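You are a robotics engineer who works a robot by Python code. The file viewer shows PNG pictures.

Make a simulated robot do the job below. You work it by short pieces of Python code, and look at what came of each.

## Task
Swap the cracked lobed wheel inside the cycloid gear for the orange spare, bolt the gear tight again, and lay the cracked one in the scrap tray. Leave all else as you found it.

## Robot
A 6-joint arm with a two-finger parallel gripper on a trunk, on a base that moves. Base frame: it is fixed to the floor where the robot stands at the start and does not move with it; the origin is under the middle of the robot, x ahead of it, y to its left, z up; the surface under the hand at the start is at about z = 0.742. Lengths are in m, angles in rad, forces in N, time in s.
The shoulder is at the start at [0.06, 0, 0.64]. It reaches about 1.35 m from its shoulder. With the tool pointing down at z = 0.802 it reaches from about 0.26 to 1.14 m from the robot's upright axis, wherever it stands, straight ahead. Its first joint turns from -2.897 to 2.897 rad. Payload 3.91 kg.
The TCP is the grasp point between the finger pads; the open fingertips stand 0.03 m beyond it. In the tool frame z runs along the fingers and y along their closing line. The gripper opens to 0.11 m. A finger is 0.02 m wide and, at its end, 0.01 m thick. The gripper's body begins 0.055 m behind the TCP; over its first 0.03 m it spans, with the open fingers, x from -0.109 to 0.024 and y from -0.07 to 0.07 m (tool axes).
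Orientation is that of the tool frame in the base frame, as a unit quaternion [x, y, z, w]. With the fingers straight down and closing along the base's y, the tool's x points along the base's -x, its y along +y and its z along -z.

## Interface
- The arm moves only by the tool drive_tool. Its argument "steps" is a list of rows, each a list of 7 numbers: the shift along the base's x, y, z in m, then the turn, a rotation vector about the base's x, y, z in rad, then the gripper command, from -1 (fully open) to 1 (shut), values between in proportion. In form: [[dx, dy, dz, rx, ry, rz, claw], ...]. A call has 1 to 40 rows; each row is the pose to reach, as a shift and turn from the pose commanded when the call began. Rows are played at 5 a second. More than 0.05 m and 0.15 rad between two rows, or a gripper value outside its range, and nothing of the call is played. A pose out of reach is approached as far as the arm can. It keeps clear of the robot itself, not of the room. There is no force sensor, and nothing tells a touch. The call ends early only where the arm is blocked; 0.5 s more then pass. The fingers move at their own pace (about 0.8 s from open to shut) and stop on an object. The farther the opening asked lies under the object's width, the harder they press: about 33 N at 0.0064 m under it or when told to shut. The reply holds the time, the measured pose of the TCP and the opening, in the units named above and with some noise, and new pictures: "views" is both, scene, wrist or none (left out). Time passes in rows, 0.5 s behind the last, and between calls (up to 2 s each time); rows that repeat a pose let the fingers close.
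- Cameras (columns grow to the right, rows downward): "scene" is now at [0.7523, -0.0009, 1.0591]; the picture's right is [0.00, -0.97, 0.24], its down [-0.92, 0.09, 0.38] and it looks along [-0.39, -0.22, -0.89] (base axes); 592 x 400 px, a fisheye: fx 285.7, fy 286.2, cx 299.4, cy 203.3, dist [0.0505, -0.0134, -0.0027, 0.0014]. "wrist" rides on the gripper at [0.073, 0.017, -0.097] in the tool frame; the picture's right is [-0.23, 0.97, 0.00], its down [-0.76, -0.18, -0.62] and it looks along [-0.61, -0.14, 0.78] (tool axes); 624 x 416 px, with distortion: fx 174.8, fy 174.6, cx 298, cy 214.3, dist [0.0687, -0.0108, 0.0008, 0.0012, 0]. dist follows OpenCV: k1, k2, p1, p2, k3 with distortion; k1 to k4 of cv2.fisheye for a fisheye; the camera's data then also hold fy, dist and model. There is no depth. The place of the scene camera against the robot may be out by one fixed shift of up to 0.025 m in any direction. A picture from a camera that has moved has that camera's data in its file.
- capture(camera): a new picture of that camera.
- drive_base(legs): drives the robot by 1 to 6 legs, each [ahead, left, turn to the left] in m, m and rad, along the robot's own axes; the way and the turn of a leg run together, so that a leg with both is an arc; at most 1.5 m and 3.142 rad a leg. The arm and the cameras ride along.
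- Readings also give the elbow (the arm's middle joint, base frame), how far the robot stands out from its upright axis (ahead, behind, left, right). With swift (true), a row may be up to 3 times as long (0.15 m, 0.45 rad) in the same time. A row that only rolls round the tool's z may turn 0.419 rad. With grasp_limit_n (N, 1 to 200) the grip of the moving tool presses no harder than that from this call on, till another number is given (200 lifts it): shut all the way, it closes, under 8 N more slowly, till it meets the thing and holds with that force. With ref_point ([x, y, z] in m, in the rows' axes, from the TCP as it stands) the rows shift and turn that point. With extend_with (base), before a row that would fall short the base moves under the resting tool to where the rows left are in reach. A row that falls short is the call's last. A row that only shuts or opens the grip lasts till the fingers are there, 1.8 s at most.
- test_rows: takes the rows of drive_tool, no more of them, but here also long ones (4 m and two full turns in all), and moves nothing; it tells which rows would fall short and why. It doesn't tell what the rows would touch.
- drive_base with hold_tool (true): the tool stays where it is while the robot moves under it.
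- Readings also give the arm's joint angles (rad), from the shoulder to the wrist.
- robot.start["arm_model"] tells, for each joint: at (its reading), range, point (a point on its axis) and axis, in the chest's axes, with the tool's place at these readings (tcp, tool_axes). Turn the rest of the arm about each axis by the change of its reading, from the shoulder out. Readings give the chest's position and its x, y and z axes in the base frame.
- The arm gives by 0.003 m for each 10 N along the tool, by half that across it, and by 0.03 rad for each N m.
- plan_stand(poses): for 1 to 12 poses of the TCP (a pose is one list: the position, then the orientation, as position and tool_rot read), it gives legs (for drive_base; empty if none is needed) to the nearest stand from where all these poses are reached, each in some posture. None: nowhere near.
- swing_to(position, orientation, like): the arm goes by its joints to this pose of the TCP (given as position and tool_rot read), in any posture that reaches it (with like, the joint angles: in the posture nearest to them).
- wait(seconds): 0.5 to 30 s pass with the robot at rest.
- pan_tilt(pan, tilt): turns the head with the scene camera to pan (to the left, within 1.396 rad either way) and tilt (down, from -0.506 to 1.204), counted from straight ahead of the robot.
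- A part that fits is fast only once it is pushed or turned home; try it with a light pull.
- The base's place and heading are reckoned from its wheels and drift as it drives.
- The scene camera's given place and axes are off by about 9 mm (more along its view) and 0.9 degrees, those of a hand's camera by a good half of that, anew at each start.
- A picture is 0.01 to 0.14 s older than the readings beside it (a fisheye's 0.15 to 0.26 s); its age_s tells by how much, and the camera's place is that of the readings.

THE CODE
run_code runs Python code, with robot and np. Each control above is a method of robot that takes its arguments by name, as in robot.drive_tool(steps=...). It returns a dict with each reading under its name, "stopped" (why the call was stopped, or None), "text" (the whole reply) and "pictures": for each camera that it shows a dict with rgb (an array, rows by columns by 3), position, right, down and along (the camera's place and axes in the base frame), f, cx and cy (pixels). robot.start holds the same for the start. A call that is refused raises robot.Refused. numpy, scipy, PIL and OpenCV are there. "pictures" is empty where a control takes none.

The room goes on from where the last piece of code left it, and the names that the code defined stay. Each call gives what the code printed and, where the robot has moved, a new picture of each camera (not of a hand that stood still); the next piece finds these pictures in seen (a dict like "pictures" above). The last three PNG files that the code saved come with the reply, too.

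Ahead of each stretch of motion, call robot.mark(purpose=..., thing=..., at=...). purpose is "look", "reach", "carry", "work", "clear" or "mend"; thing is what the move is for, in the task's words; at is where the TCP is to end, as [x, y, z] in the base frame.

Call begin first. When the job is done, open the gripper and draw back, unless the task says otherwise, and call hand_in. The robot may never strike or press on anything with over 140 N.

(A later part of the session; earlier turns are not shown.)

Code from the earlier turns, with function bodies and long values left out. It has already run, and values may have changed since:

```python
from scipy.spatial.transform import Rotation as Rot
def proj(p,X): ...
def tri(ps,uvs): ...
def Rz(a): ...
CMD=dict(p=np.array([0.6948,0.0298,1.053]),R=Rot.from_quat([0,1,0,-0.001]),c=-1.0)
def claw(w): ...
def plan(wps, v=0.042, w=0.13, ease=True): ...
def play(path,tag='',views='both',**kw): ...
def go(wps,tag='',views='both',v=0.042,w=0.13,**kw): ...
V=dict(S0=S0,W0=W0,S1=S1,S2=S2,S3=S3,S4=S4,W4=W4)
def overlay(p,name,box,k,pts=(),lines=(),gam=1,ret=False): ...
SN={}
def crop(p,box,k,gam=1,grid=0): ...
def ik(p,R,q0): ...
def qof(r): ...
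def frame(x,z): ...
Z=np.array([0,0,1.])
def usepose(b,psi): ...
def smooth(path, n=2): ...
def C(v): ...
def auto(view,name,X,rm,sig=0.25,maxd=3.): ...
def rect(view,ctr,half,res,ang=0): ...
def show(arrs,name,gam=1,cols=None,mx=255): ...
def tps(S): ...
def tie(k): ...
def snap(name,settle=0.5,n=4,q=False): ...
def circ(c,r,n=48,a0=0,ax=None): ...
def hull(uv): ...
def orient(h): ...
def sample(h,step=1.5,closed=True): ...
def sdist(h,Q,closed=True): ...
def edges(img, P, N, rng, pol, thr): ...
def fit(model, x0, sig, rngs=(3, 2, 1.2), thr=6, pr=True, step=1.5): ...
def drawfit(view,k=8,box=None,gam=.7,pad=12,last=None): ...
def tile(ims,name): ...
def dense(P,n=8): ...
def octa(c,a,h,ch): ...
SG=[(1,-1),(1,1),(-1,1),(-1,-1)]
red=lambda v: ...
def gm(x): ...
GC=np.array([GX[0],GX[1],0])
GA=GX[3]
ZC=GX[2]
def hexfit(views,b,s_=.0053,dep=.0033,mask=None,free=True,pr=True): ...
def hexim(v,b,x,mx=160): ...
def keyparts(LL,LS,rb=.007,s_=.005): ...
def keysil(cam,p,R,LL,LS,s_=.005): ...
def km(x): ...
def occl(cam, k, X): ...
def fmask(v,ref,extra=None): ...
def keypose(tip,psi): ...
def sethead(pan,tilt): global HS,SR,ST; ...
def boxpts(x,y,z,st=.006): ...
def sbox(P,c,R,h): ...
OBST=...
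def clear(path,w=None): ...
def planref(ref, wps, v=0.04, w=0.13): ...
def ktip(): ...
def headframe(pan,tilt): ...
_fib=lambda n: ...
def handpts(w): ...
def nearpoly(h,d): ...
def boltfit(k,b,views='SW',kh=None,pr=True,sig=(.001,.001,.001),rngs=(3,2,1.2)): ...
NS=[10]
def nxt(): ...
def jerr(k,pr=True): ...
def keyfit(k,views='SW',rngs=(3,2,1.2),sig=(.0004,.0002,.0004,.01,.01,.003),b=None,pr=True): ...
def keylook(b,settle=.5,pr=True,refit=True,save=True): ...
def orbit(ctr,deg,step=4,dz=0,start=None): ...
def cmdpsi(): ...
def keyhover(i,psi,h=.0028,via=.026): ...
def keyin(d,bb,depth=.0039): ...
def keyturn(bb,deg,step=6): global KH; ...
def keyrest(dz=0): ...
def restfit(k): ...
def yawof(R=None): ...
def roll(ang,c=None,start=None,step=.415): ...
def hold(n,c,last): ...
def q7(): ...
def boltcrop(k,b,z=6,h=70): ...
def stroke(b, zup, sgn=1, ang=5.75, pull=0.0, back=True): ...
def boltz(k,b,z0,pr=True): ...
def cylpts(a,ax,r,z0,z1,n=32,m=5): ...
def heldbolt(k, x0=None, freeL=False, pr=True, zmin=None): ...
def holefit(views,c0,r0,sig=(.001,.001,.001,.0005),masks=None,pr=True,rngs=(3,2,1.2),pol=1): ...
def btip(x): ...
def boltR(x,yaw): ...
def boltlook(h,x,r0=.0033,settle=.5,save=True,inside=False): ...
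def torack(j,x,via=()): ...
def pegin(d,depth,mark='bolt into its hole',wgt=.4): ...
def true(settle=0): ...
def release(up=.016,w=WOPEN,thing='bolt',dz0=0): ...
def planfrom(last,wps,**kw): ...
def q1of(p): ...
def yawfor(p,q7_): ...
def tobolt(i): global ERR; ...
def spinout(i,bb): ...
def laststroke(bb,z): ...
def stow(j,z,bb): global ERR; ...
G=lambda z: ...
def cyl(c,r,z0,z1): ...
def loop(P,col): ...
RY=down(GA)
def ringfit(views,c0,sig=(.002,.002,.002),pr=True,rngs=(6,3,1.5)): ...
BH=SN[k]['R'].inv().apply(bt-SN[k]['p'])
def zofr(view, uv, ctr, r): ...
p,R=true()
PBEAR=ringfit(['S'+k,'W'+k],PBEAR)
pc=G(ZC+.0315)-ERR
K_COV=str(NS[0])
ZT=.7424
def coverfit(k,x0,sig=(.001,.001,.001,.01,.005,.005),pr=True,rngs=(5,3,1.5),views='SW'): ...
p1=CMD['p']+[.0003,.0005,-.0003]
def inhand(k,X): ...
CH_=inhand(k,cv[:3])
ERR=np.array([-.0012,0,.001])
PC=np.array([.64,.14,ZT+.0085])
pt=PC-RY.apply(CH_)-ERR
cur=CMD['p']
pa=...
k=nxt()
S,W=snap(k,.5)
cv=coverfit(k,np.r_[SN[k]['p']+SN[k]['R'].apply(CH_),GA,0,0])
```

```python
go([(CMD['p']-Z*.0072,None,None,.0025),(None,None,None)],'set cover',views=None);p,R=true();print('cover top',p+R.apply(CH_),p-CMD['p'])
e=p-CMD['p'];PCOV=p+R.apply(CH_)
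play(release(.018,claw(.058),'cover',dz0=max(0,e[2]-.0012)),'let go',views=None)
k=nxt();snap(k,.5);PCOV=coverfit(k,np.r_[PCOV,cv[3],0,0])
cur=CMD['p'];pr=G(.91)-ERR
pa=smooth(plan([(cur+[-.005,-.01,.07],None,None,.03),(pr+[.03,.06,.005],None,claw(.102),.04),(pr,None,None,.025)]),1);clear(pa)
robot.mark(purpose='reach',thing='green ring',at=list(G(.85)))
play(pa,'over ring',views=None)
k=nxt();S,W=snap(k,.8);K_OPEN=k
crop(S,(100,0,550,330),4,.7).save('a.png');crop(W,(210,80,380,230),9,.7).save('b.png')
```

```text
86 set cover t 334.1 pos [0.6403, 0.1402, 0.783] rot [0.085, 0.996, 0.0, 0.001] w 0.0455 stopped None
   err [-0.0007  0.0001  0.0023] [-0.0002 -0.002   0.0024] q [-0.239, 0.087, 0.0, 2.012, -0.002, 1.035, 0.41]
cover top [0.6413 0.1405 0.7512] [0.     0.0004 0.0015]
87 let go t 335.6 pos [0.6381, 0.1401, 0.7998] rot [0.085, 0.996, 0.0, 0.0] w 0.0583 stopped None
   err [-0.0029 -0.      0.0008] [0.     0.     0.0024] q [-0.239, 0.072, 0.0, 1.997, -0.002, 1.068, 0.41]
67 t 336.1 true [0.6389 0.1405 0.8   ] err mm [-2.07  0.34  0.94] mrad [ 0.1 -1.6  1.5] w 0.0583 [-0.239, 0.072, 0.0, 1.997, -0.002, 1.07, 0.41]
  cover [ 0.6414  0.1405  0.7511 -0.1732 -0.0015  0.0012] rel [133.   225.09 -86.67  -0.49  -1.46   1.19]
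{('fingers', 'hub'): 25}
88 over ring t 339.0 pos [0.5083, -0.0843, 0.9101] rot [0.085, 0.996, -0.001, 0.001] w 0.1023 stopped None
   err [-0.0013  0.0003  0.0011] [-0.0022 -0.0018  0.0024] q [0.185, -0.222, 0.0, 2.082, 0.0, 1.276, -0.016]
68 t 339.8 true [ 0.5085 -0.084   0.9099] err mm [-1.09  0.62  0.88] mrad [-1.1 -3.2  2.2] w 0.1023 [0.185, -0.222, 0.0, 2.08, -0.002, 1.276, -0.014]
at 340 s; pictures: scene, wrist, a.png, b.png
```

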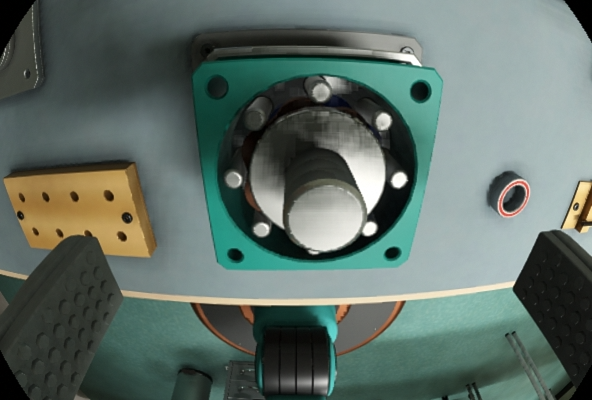

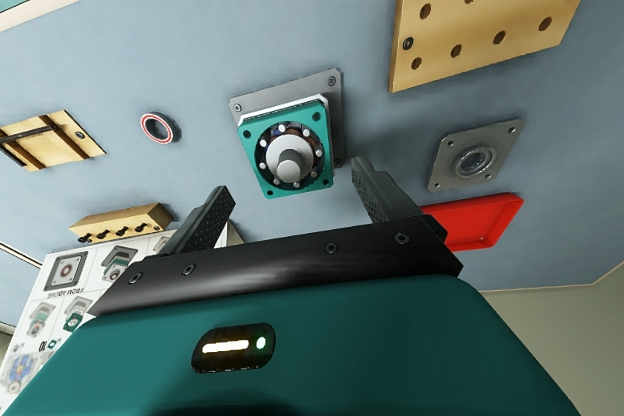

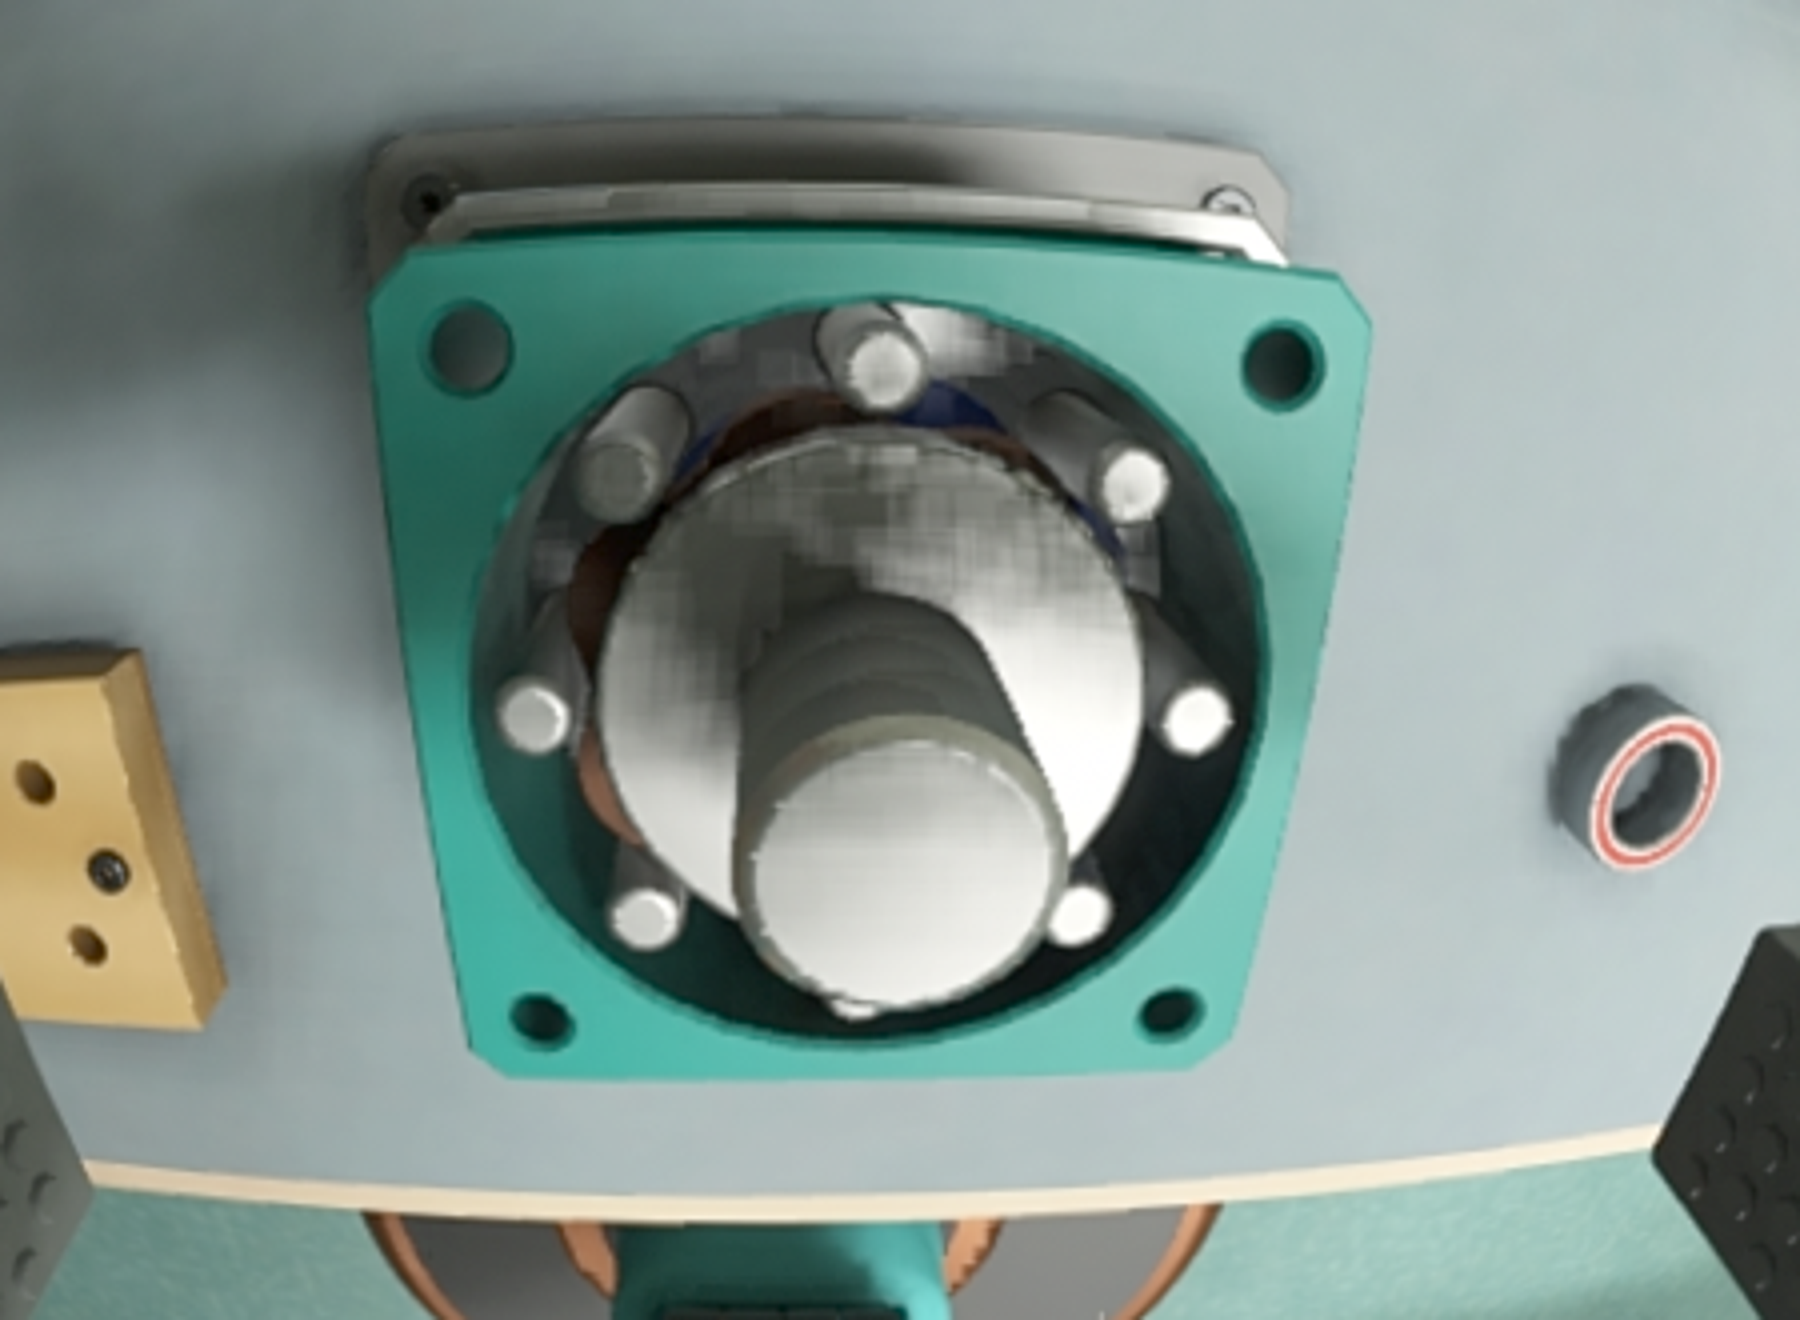

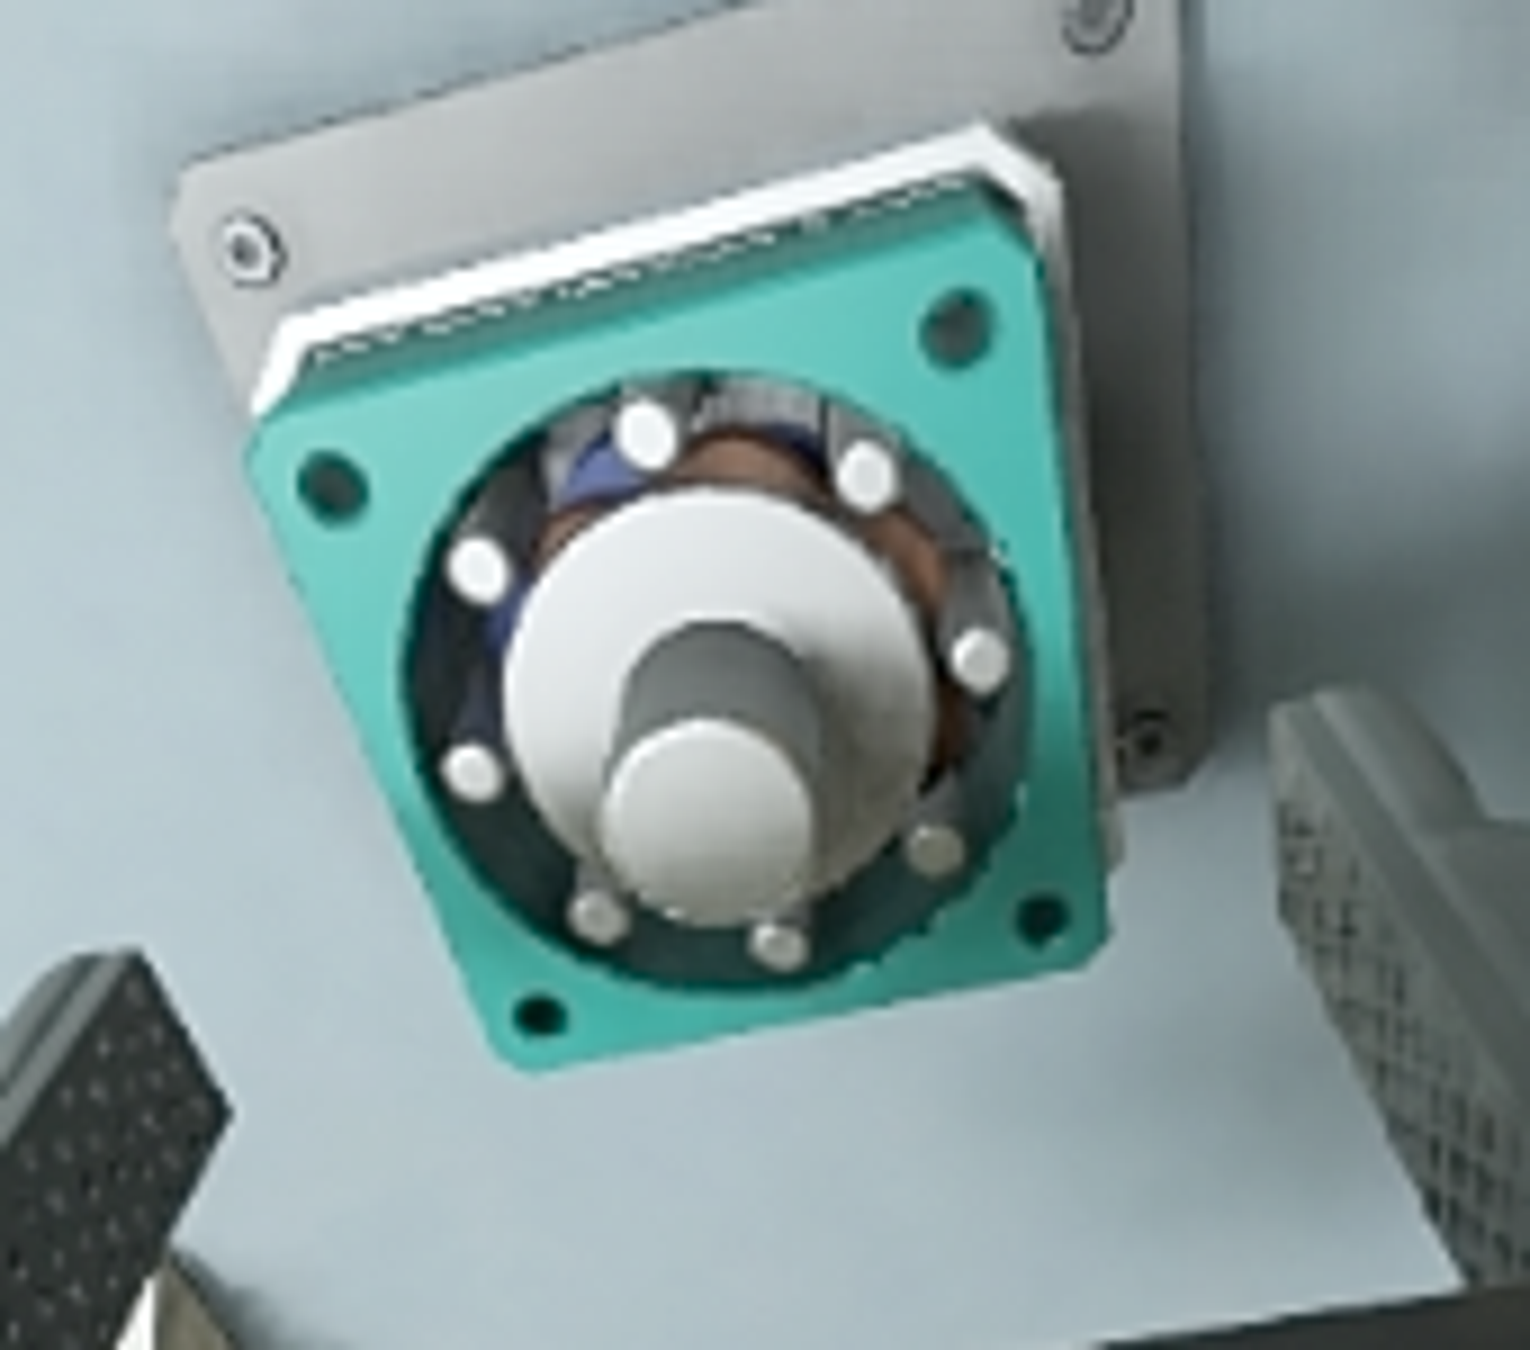

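```python
k=K_OPEN;CC={v+k:C(v+k) for v in 'SW'}
grn=lambda v:V[v]['rgb'][...,1].astype(float)-V[v]['rgb'][...,0]
def ringm(x,CC,MK=None):
    c0=x[:3];a=x[3];M=[]
    for v,c in CC.items():
        mk=MK and MK[v]
        M.append(dict(view=v,uv=orient(proj(c,octa(c0,a,x[4],x[5]))),pol=-1,img=grn(v),mask=mk))
        M.append(dict(view=v,uv=orient(proj(c,circ(c0,x[6],96))),pol=1,img=grn(v),mask=mk))
        for sx,sy in SG: M.append(dict(view=v,uv=orient(proj(c,circ(c0+Rz(a).apply([sx*.0336,sy*.0336,0]),x[7]))),pol=1,mask=mk))
    return M
RX=fit(lambda x:ringm(x,CC),np.r_[G(.832),GA,.042,.004,.036,.004],[.001,.001,.003,.01,.002,.002,.002,.001],rngs=(6,4,2,1.2));print(RX[:3]-GC,RX[3]-GA)
i0=drawfit('S'+k,4)
def pinm(x):
    return [dict(view=v,uv=orient(proj(c,circ(np.r_[x[:3]]+Rz(x[3]+i*np.pi/4).apply([x[4],0,0]),x[5]))),pol=-1) for v,c in CC.items() for i in range(8) if not(v[0]=='S' and i==4)]
t=tri([CC['S'+k],CC['W'+k]],[(100+533/4-.4,715/4-.4),(210+980/9-.4,80+660/9-.4)]);print(t,t[0]-GC)
PX=fit(pinm,np.r_[G(t[0][2]),GA,np.hypot(*(t[0]-GC)[:2]),.0027],[.001,.001,.002,.02,.002,.001]);print(PX[:3]-GC,PX[3]-GA)
i1=drawfit('S'+k,5)
def outm(x):
    return [dict(view=v,uv=orient(proj(c,circ([x[0],x[1],z_],r_,96))),pol=-1) for v,c in CC.items() for z_,r_ in((x[2],x[3]),(x[4],x[5]))]
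OX=fit(outm,np.r_[GC[:2],.829,.025,.858,.011],[.001,.001,.003,.002,.002,.002],rngs=(5,3,1.5));print(OX[:2]-GC[:2])
tile([i0,i1],'a.png');tile([drawfit('S'+k,5),drawfit('W'+k,12)],'b.png')
```

```text
n [555, 396, 30, 29, 22, 20, 211, 145, 12, 13, 19, 17] med 0.20484621957335367 
 x [ 0.5084 -0.0846  0.8311 -0.1728  0.0421  0.0041  0.0365  0.0037] 
 sd [0.0124 0.0082 0.0281 0.2862 0.0132 0.0368 0.0133 0.0253]
[-0.     -0.      0.8311] -0.0001217787078447441
(array([ 0.5138, -0.0542,  0.8293]), [array([0.2892, 0.0476]), array([0.1042, 0.0064])]) [0.0054 0.0304 0.8293]
n [36, 20, 33, 29, 27, 31, 35, 10, 11, 12, 14, 14, 13, 12, 10] med 0.3158091700126707 
 x [ 0.5083 -0.0847  0.8297 -0.1715  0.0309  0.0031] 
 sd [0.0347 0.0208 0.0799 0.7067 0.0283 0.015 ]
[-0.0002 -0.0001  0.8297] 0.0012322080428667226
n [180, 140, 91, 41] med 0.38212132871592974 
 x [ 0.5086 -0.0847  0.8293  0.0253  0.8584  0.0103] 
 sd [0.0328 0.0147 0.0858 0.0233 0.0596 0.0145]
[ 0.0002 -0.0001]
at 340 s; pictures: b.png
```

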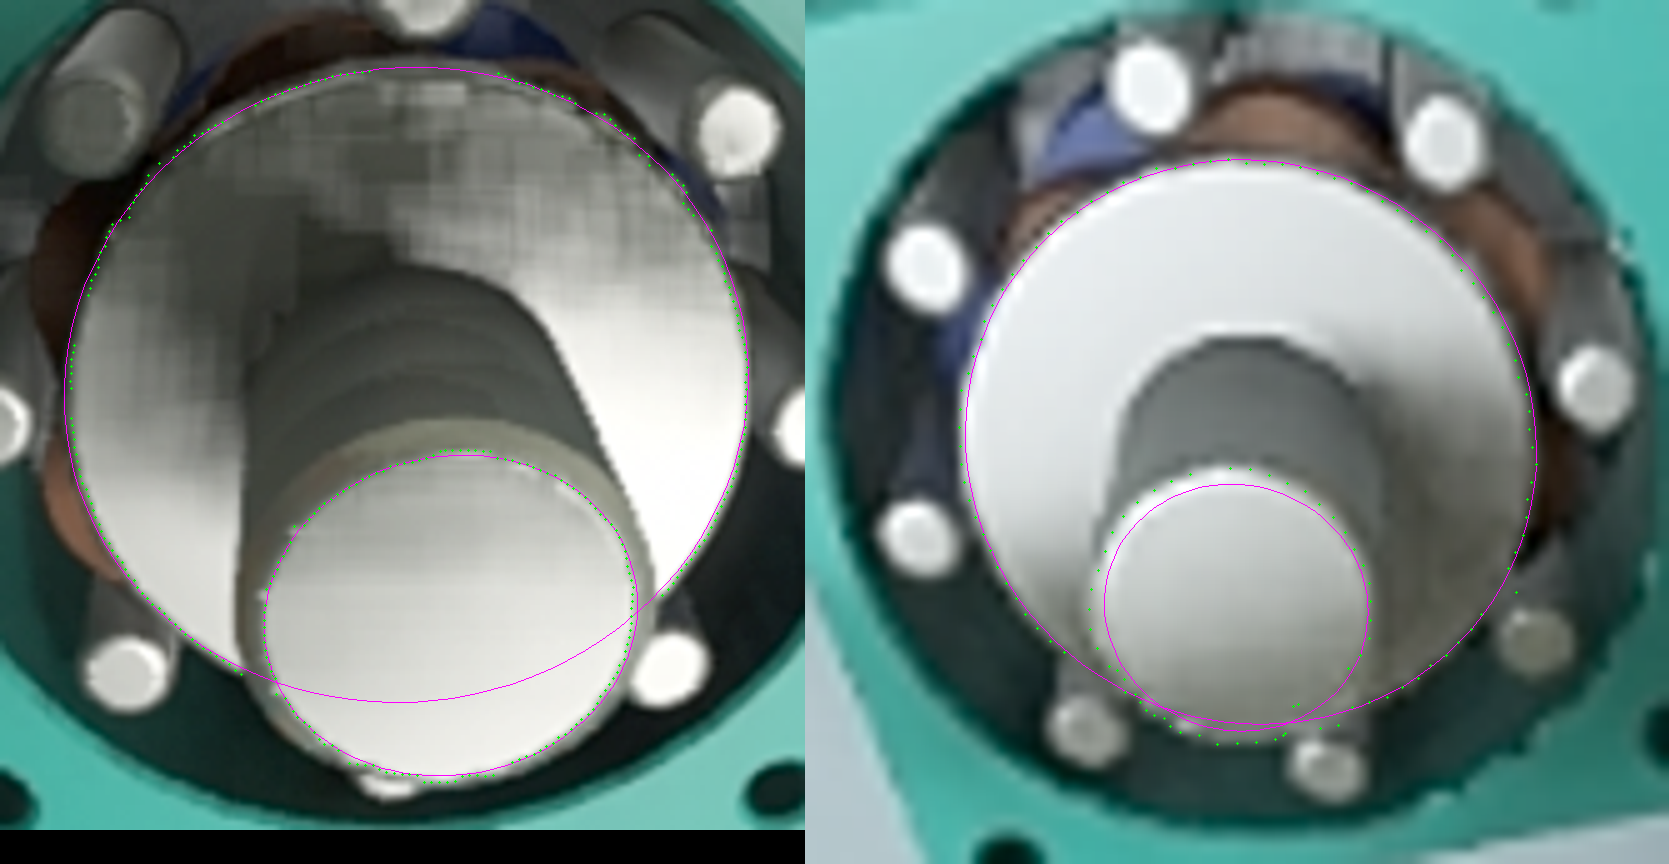

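```python
def ringfit2(k,x0,pr=True,rngs=(5,3,1.5),sig=(.001,.001,.001,.01,.005,.005)):
    CC={v+k:C(v+k) for v in 'SW'};MK={v:fmask(v,np.array(x0[:3])) for v in CC}
    def m(x):
        R=Rot.from_rotvec([x[4],x[5],0])*Rz(x[3]);T=lambda P:x[:3]+R.apply(P);M=[];o=np.zeros(3)
        for v,c in CC.items():
            M.append(dict(view=v,uv=orient(proj(c,T(octa(o,0,RX[4],RX[5])))),pol=-1,img=grn(v),mask=MK[v]))
            M.append(dict(view=v,uv=orient(proj(c,T(circ(o,RX[6],96)))),pol=1,img=grn(v),mask=MK[v]))
            for sx,sy in SG: M.append(dict(view=v,uv=orient(proj(c,T(circ([sx*.0336,sy*.0336,0],RX[7])))),pol=1,mask=MK[v]))
        return M
    x=fit(m,x0,sig,rngs=rngs,pr=False)
    if pr: print('  ring',x,'rel',(np.r_[x[:3]-RX[:3],x[3]-GA,x[4:]]*1e3).round(2))
    return x
ERR=np.array([-.0011,.0002,.0012])
pr=G(.8495)-ERR
robot.mark(purpose='reach',thing='green ring',at=list(pr))
go([(pr+Z*.015,None,None,.018),(pr,None,None,.006)],'at ring',views=None)
k=nxt();snap(k,.5);K_RING=k;RG0=ringfit2(k,np.r_[RX[:4],0,0])
e=SN[k]['p']-G(.8495);p1=CMD['p']-.6*e
robot.mark(purpose='work',thing='lift the green ring off',at=list(p1+Z*.01))
go([(p1,None,None),(None,None,1.),(None,None,1.),(p1+Z*.01,None,None,.0025)],'lift ring',views=None)
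k=nxt();S,W=snap(k,.5);rg=ringfit2(k,RG0+[0,0,.01,0,0,0]);RH=inhand(k,rg[:3])
drawfit('S'+k,3,(0,0,592,400)).save('a.png')
```

```text
89 at ring t 341.4 pos [0.5082, -0.0846, 0.8489] rot [0.085, 0.996, -0.001, 0.002] w 0.1023 stopped None
   err [-0.0013  0.0002  0.0006] [-0.0023 -0.0038  0.0024] q [0.187, -0.192, 0.0, 2.169, -0.002, 1.157, -0.016]
69 t 341.9 true [ 0.5088 -0.0849  0.8496] err mm [-0.69 -0.08  1.28] mrad [-1.1 -3.3  2.1] w 0.1023 [0.187, -0.192, 0.0, 2.169, -0.002, 1.157, -0.016]
  ring [ 0.5084 -0.0845  0.8315 -0.1728 -0.0053 -0.0001] rel [ 0.02  0.08  0.41 -0.15 -5.34 -0.07]
90 lift ring t 343.9 pos [0.5087, -0.0851, 0.8577] rot [0.085, 0.996, -0.001, 0.001] w 0.0838 stopped None
   err [-0.0006 -0.0005 -0.0006] [-0.0022 -0.0018  0.0024] q [0.187, -0.197, 0.0, 2.157, -0.002, 1.178, -0.016]
70 t 344.4 true [ 0.5085 -0.0849  0.8593] err mm [-0.76 -0.24  1.09] mrad [-1.1 -1.9  2. ] w 0.0838 [0.187, -0.197, 0.0, 2.155, -0.002, 1.178, -0.016]
  ring [ 0.5081 -0.0849  0.8413 -0.1734 -0.0052  0.0014] rel [-0.32 -0.3  10.2  -0.75 -5.16  1.43]
at 344 s; pictures: scene, wrist, a.png
```

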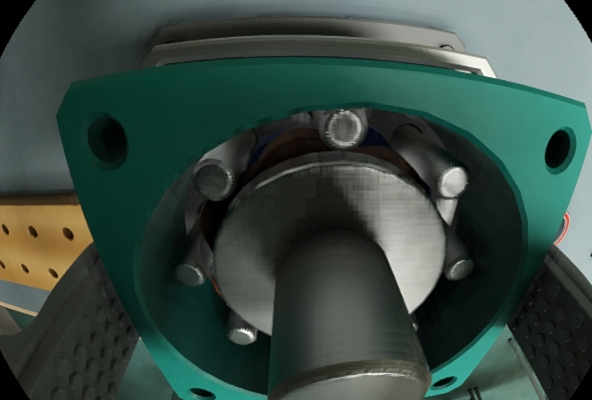

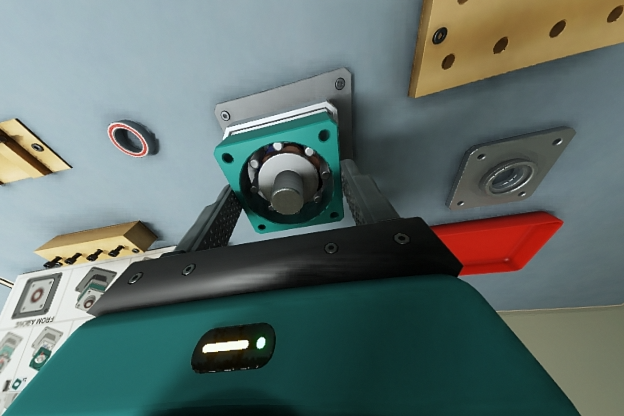

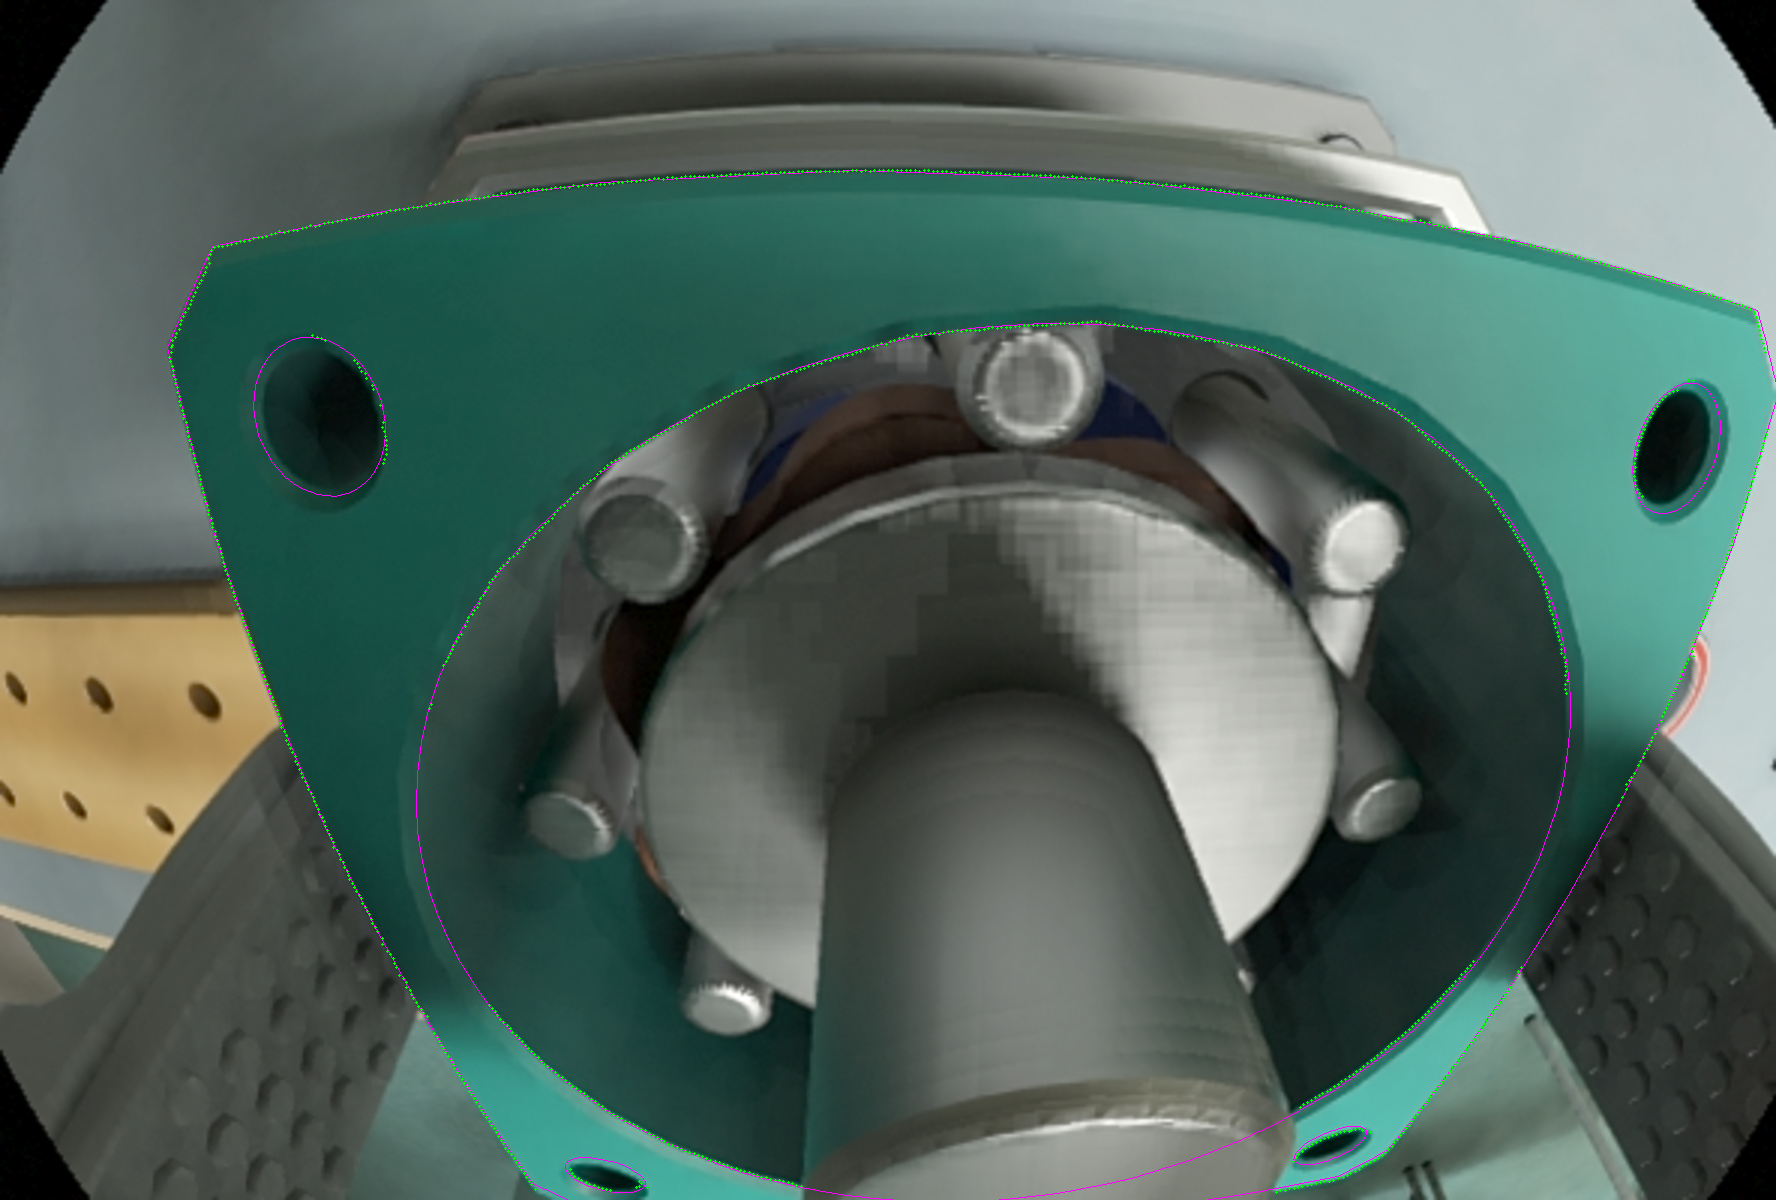

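```python
PR=np.array([.66,-.002,ZT+.029]);pt=PR-RY.apply(RH)-ERR;cur=CMD['p']
pa=plan([(cur+Z*.022,None,None,.0075),(cur+Z*.05,None,None,.015)])
pa+=planfrom(pa[-1],[(cur+[.01,.005,.062],None,None,.015),(np.r_[pt[:2]-[.035,.015],cur[2]+.058],None,None,.04),(pt+Z*.06,None,None,.03),(pt+Z*.025,None,None,.02),(pt+Z*.009,None,None,.008)])
clear(pa,.085)
rp=np.vstack([octa(Z*z_,GA,.0425,.004) for z_ in(0,-.029)]);print(min(sbox(p+R.apply(RH)+rp,*OBST[o]).min() for p,R,c in pa[7:] for o in('gear','hub')))
robot.mark(purpose='carry',thing='green ring',at=list(pt))
play(pa,'ring over table',views=None)
k=nxt();S,W=snap(k,.5);rg=ringfit2(k,np.r_[SN[k]['p']+SN[k]['R'].apply(RH),GA,0,0])
overlay(C('S'+k),'a.png',(0,0,592,400),3,lines=[(circ(rg[:3]-Z*h_,.0365),c_) for h_,c_ in((.026,'red'),(.028,'yellow'),(.030,'cyan'))],gam=.6)
crop(W,(170,20,400,250),7,.7).save('b.png')
```

```text
{('fingers', 'gear'): -5, ('fingers', 'hub'): 23, ('fingers', 'table'): 25}
0.01474188143741291
91 ring over table t 348.5 pos [0.6603, -0.0022, 0.7988] rot [0.085, 0.996, -0.001, 0.001] w 0.0838 stopped None
   err [-0.0013 -0.0001  0.0016] [-0.0022 -0.0018  0.0024] q [0.003, 0.08, 0.0, 1.99, -0.002, 1.066, 0.168]
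71 t 349.0 true [ 0.6607 -0.0026  0.7977] err mm [-0.83 -0.41  0.52] mrad [-1.3 -2.   2. ] w 0.0838 [0.003, 0.08, 0.0, 1.99, -0.002, 1.066, 0.168]
  ring [ 0.6603 -0.0026  0.7798 -0.1732 -0.0052  0.0011] rel [151.89  82.01 -51.38  -0.53  -5.17   1.08]
at 349 s; pictures: scene, wrist, a.png, b.png
```

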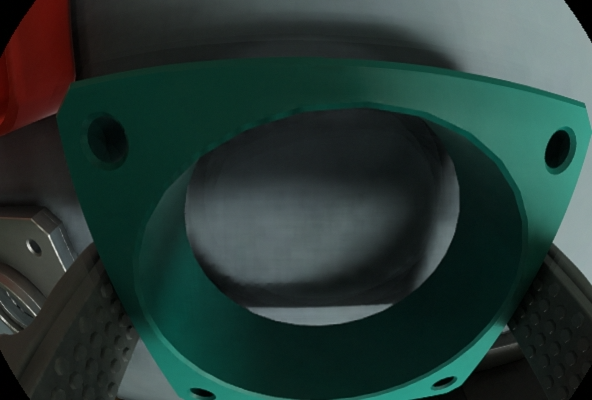

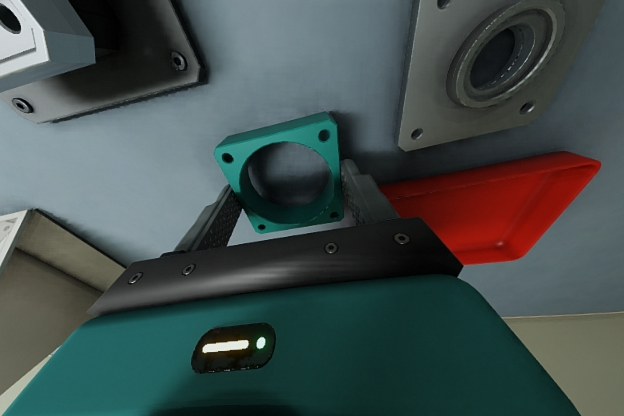

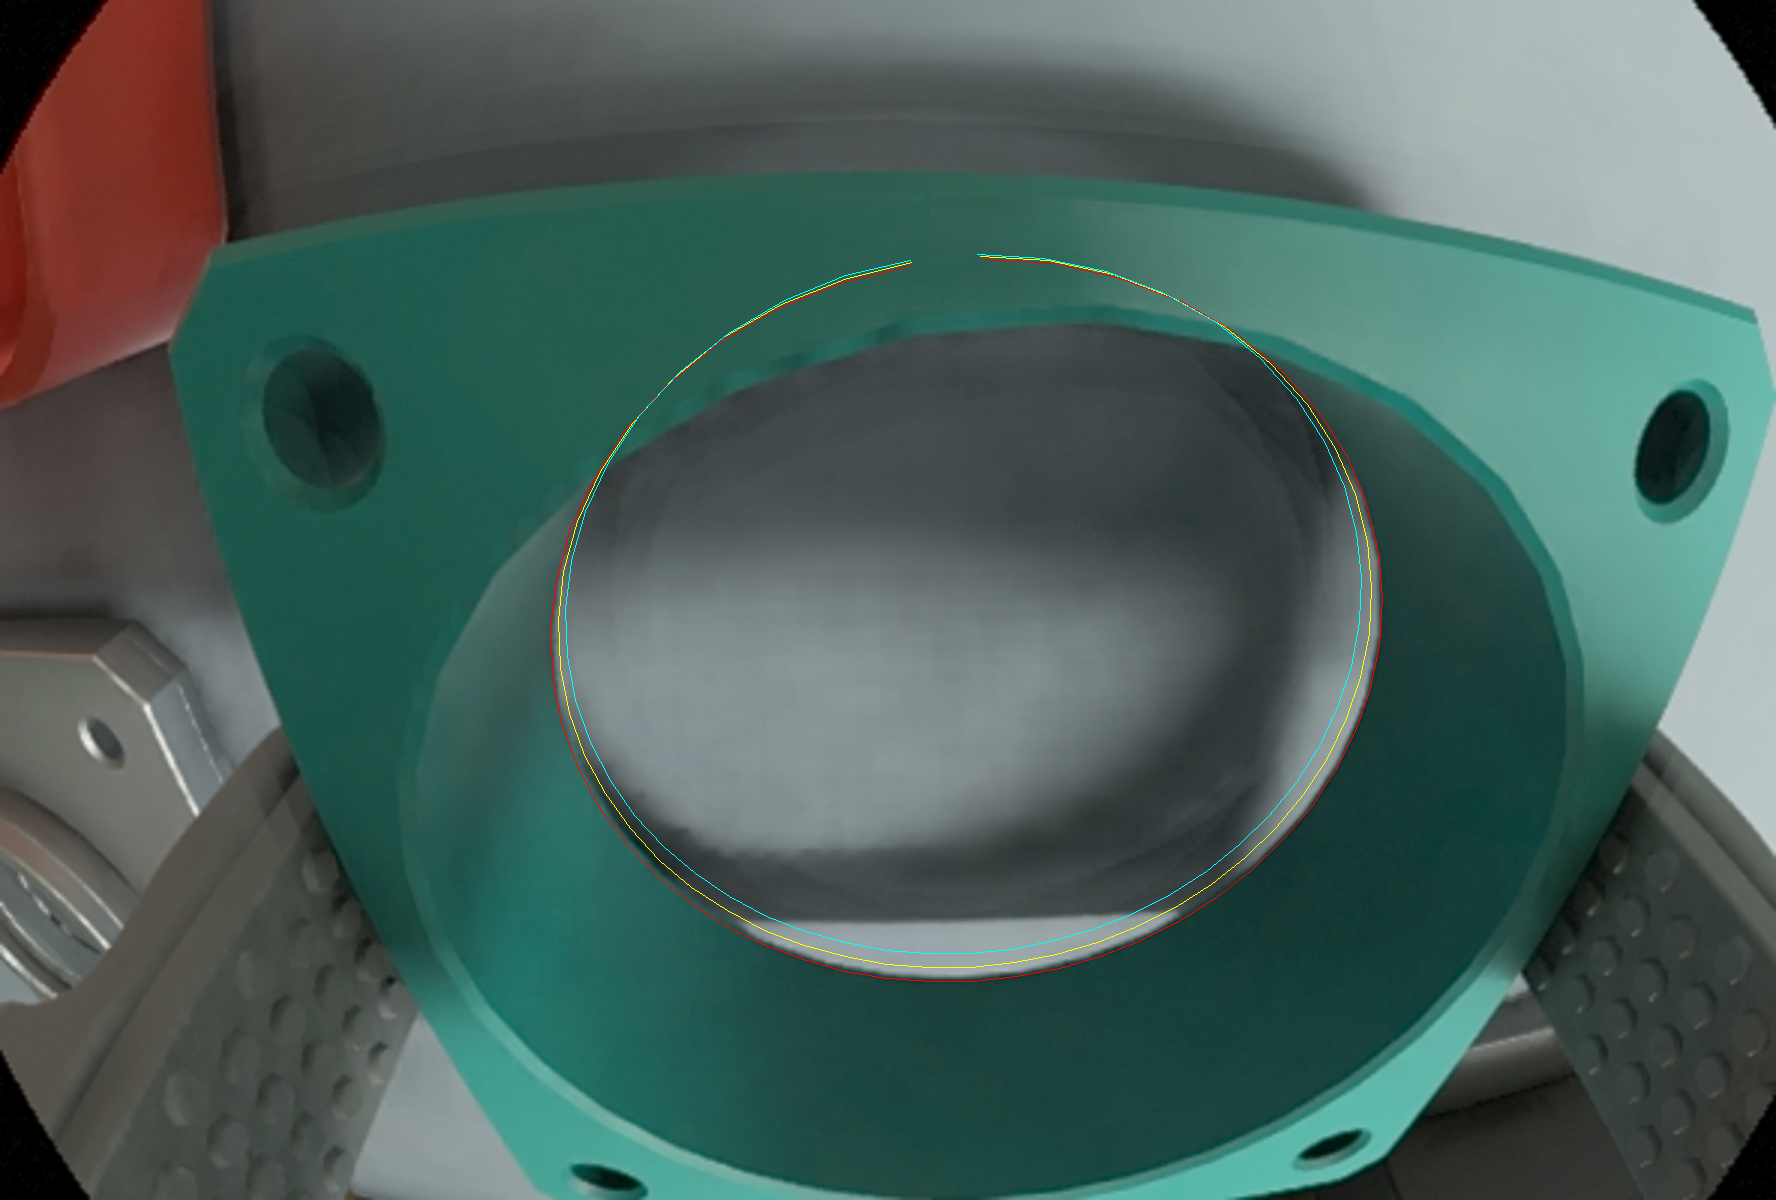

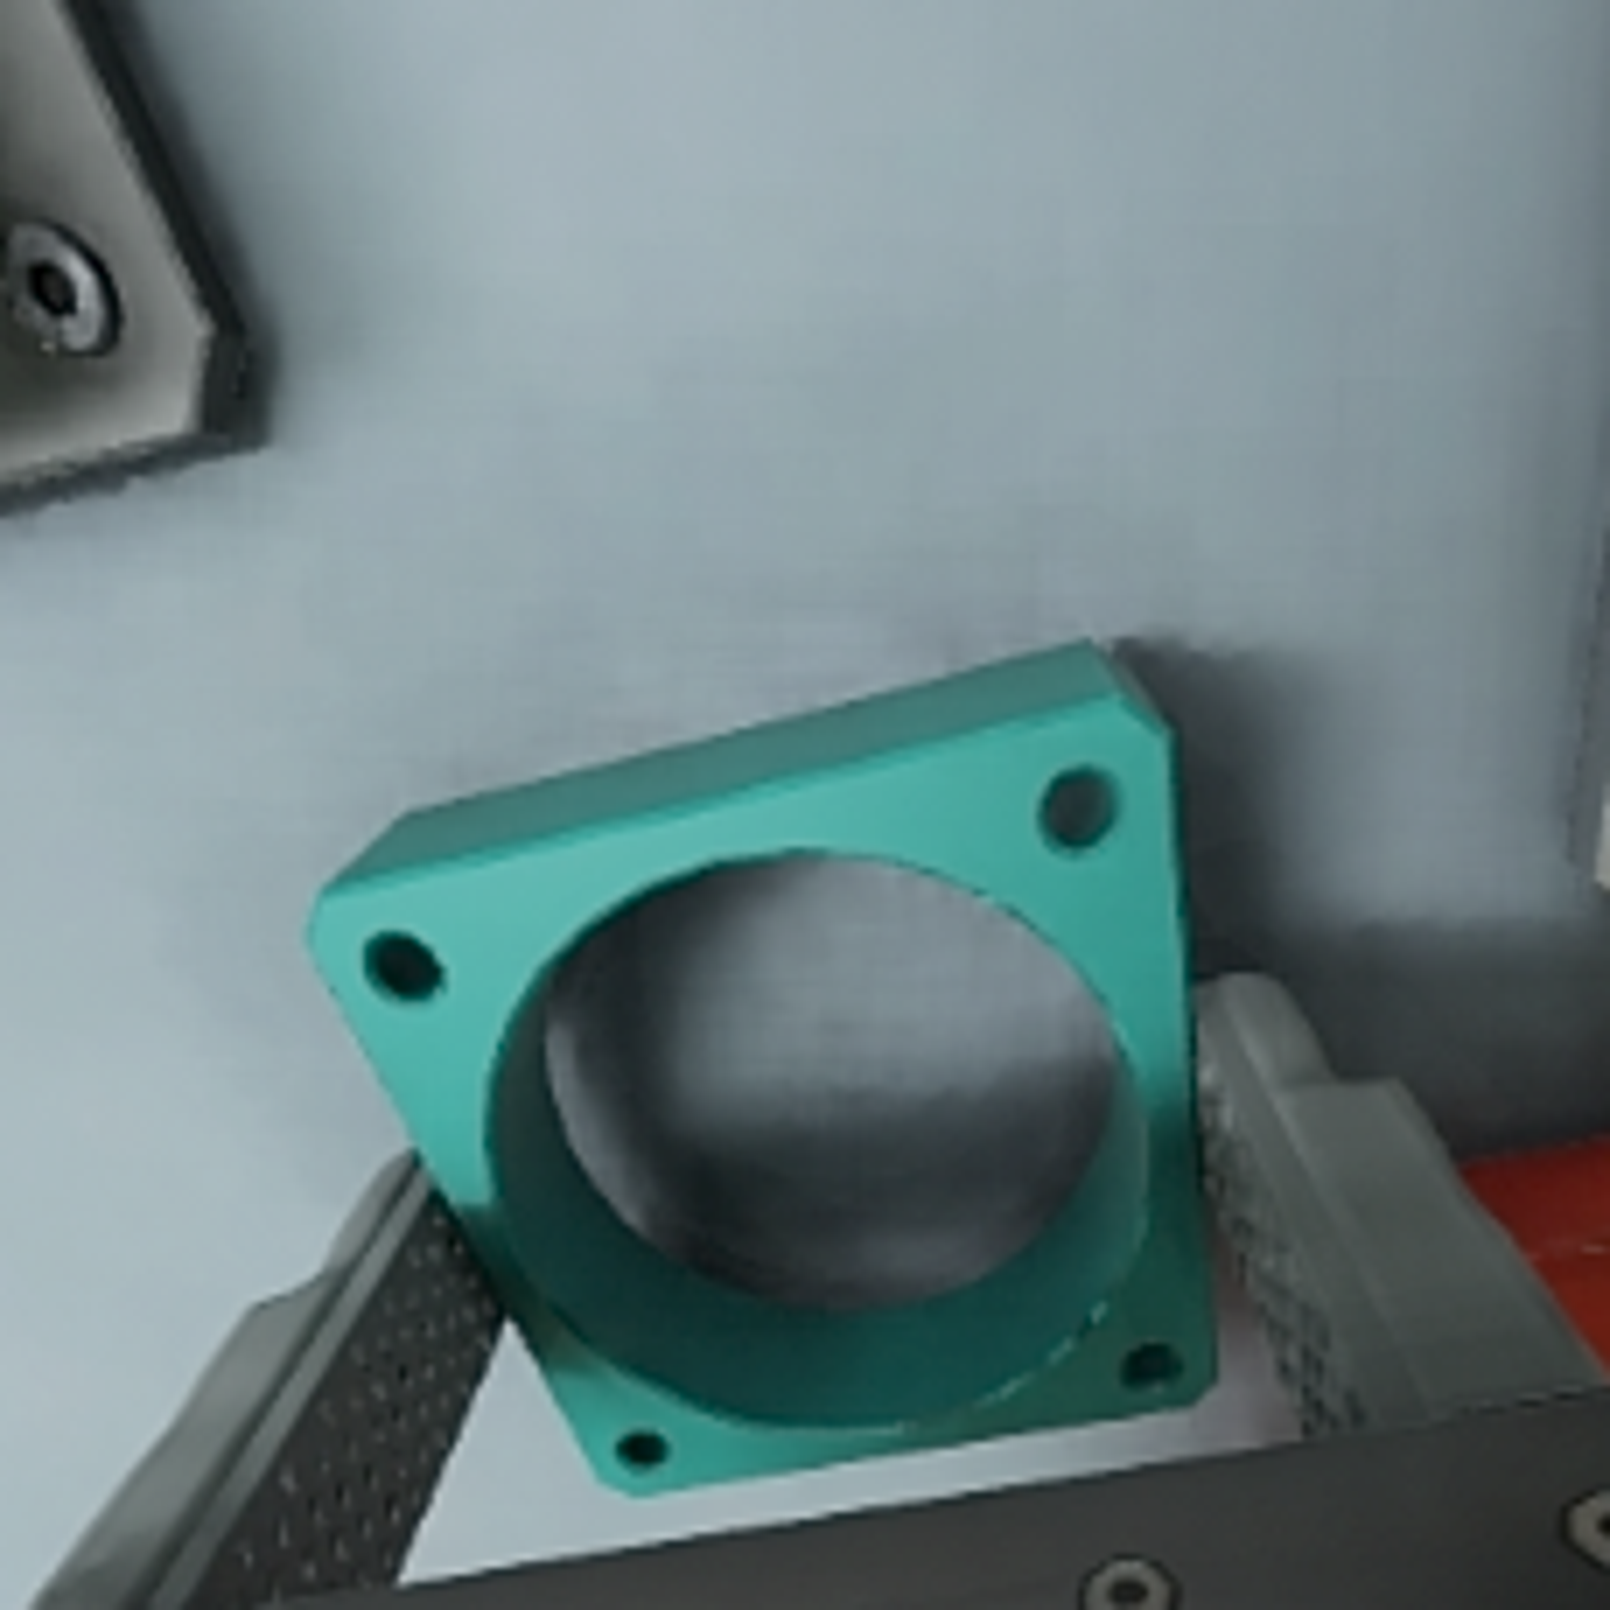

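```python
go([(CMD['p']-Z*.0112,None,None,.0035),(None,None,None)],'set ring',views=None);p,R=true();print('ring top',p+R.apply(RH),p-CMD['p'])
e=p-CMD['p'];PRING=p+R.apply(RH)
play(release(.02,claw(.098),'green ring',dz0=max(0,e[2]-.0012)),'let go',views=None)
k=nxt();snap(k,.5);PRING=ringfit2(k,np.r_[PRING,GA,0,0])
OBST['gear']=(G(.775),Rz(GA),np.array([.047,.047,.033]));OBST['hub']=(G(.83),Rz(GA),np.array([.0125,.0125,.029]));OBST['pins']=(G(.815),Rz(GA),np.array([.035,.035,.0155]))
OBST['ring']=(PRING[:3]-Z*.0135,Rz(GA),np.array([.0425,.0425,.0135]));OBST['cover']=(PCOV[:3],Rz(GA),np.array([.046,.046,.009]))
cur=CMD['p'];po=G(.905)-ERR
pa=smooth(plan([(cur+[-.01,-.005,.07],None,None,.03),(po+[.05,.03,.005],None,claw(.04),.035),(po,None,None,.02)]),1);clear(pa)
robot.mark(purpose='reach',thing='output shaft',at=list(G(.865)))
play(pa,'over output',views=None)
k=nxt();S,W=snap(k,.8);K_OUT=k
crop(S,(170,20,470,300),6,.6).save('a.png');crop(W,(220,80,360,220),10,.7).save('b.png')
```

```text
92 set ring t 350.2 pos [0.66, -0.0023, 0.7871] rot [0.085, 0.996, -0.001, 0.001] w 0.0838 stopped None
   err [-0.0016 -0.0002  0.0011] [-0.0022 -0.0018  0.0024] q [0.003, 0.089, 0.0, 2.0, -0.002, 1.047, 0.168]
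ring top [ 0.6609 -0.0024  0.7696] [-0.0002 -0.0002  0.0016]
93 let go t 351.7 pos [0.6598, -0.0022, 0.8085] rot [0.085, 0.996, -0.001, 0.001] w 0.0982 stopped None
   err [-0.0018 -0.0001  0.0021] [-0.0022 -0.0018  0.0024] q [0.002, 0.075, 0.0, 1.979, -0.002, 1.084, 0.169]
72 t 352.2 true [ 0.6609 -0.0019  0.8069] err mm [-0.64  0.28  0.53] mrad [-1.  -0.6  2.2] w 0.0982 [0.002, 0.075, 0.0, 1.977, -0.002, 1.084, 0.169]
  ring [ 0.6609 -0.0026  0.7693 -0.1728  0.0029  0.0021] rel [152.44  81.99 -61.82  -0.16   2.94   2.1 ]
{('fingers', 'hub'): 16}
94 over output t 354.8 pos [0.5071, -0.0856, 0.9058] rot [0.086, 0.996, 0.0, 0.002] w 0.0394 stopped None
   err [-0.0024 -0.0008  0.002 ] [-0.0003 -0.004   0.0004] q [0.19, -0.22, 0.0, 2.089, 0.002, 1.269, -0.019]
73 t 355.6 true [ 0.5072 -0.0853  0.9056] err mm [-2.3  -0.56  1.83] mrad [ 1.1 -2.4  2. ] w 0.0394 [0.19, -0.22, 0.0, 2.089, 0.0, 1.269, -0.019]
at 356 s; pictures: scene, wrist, a.png, b.png
```

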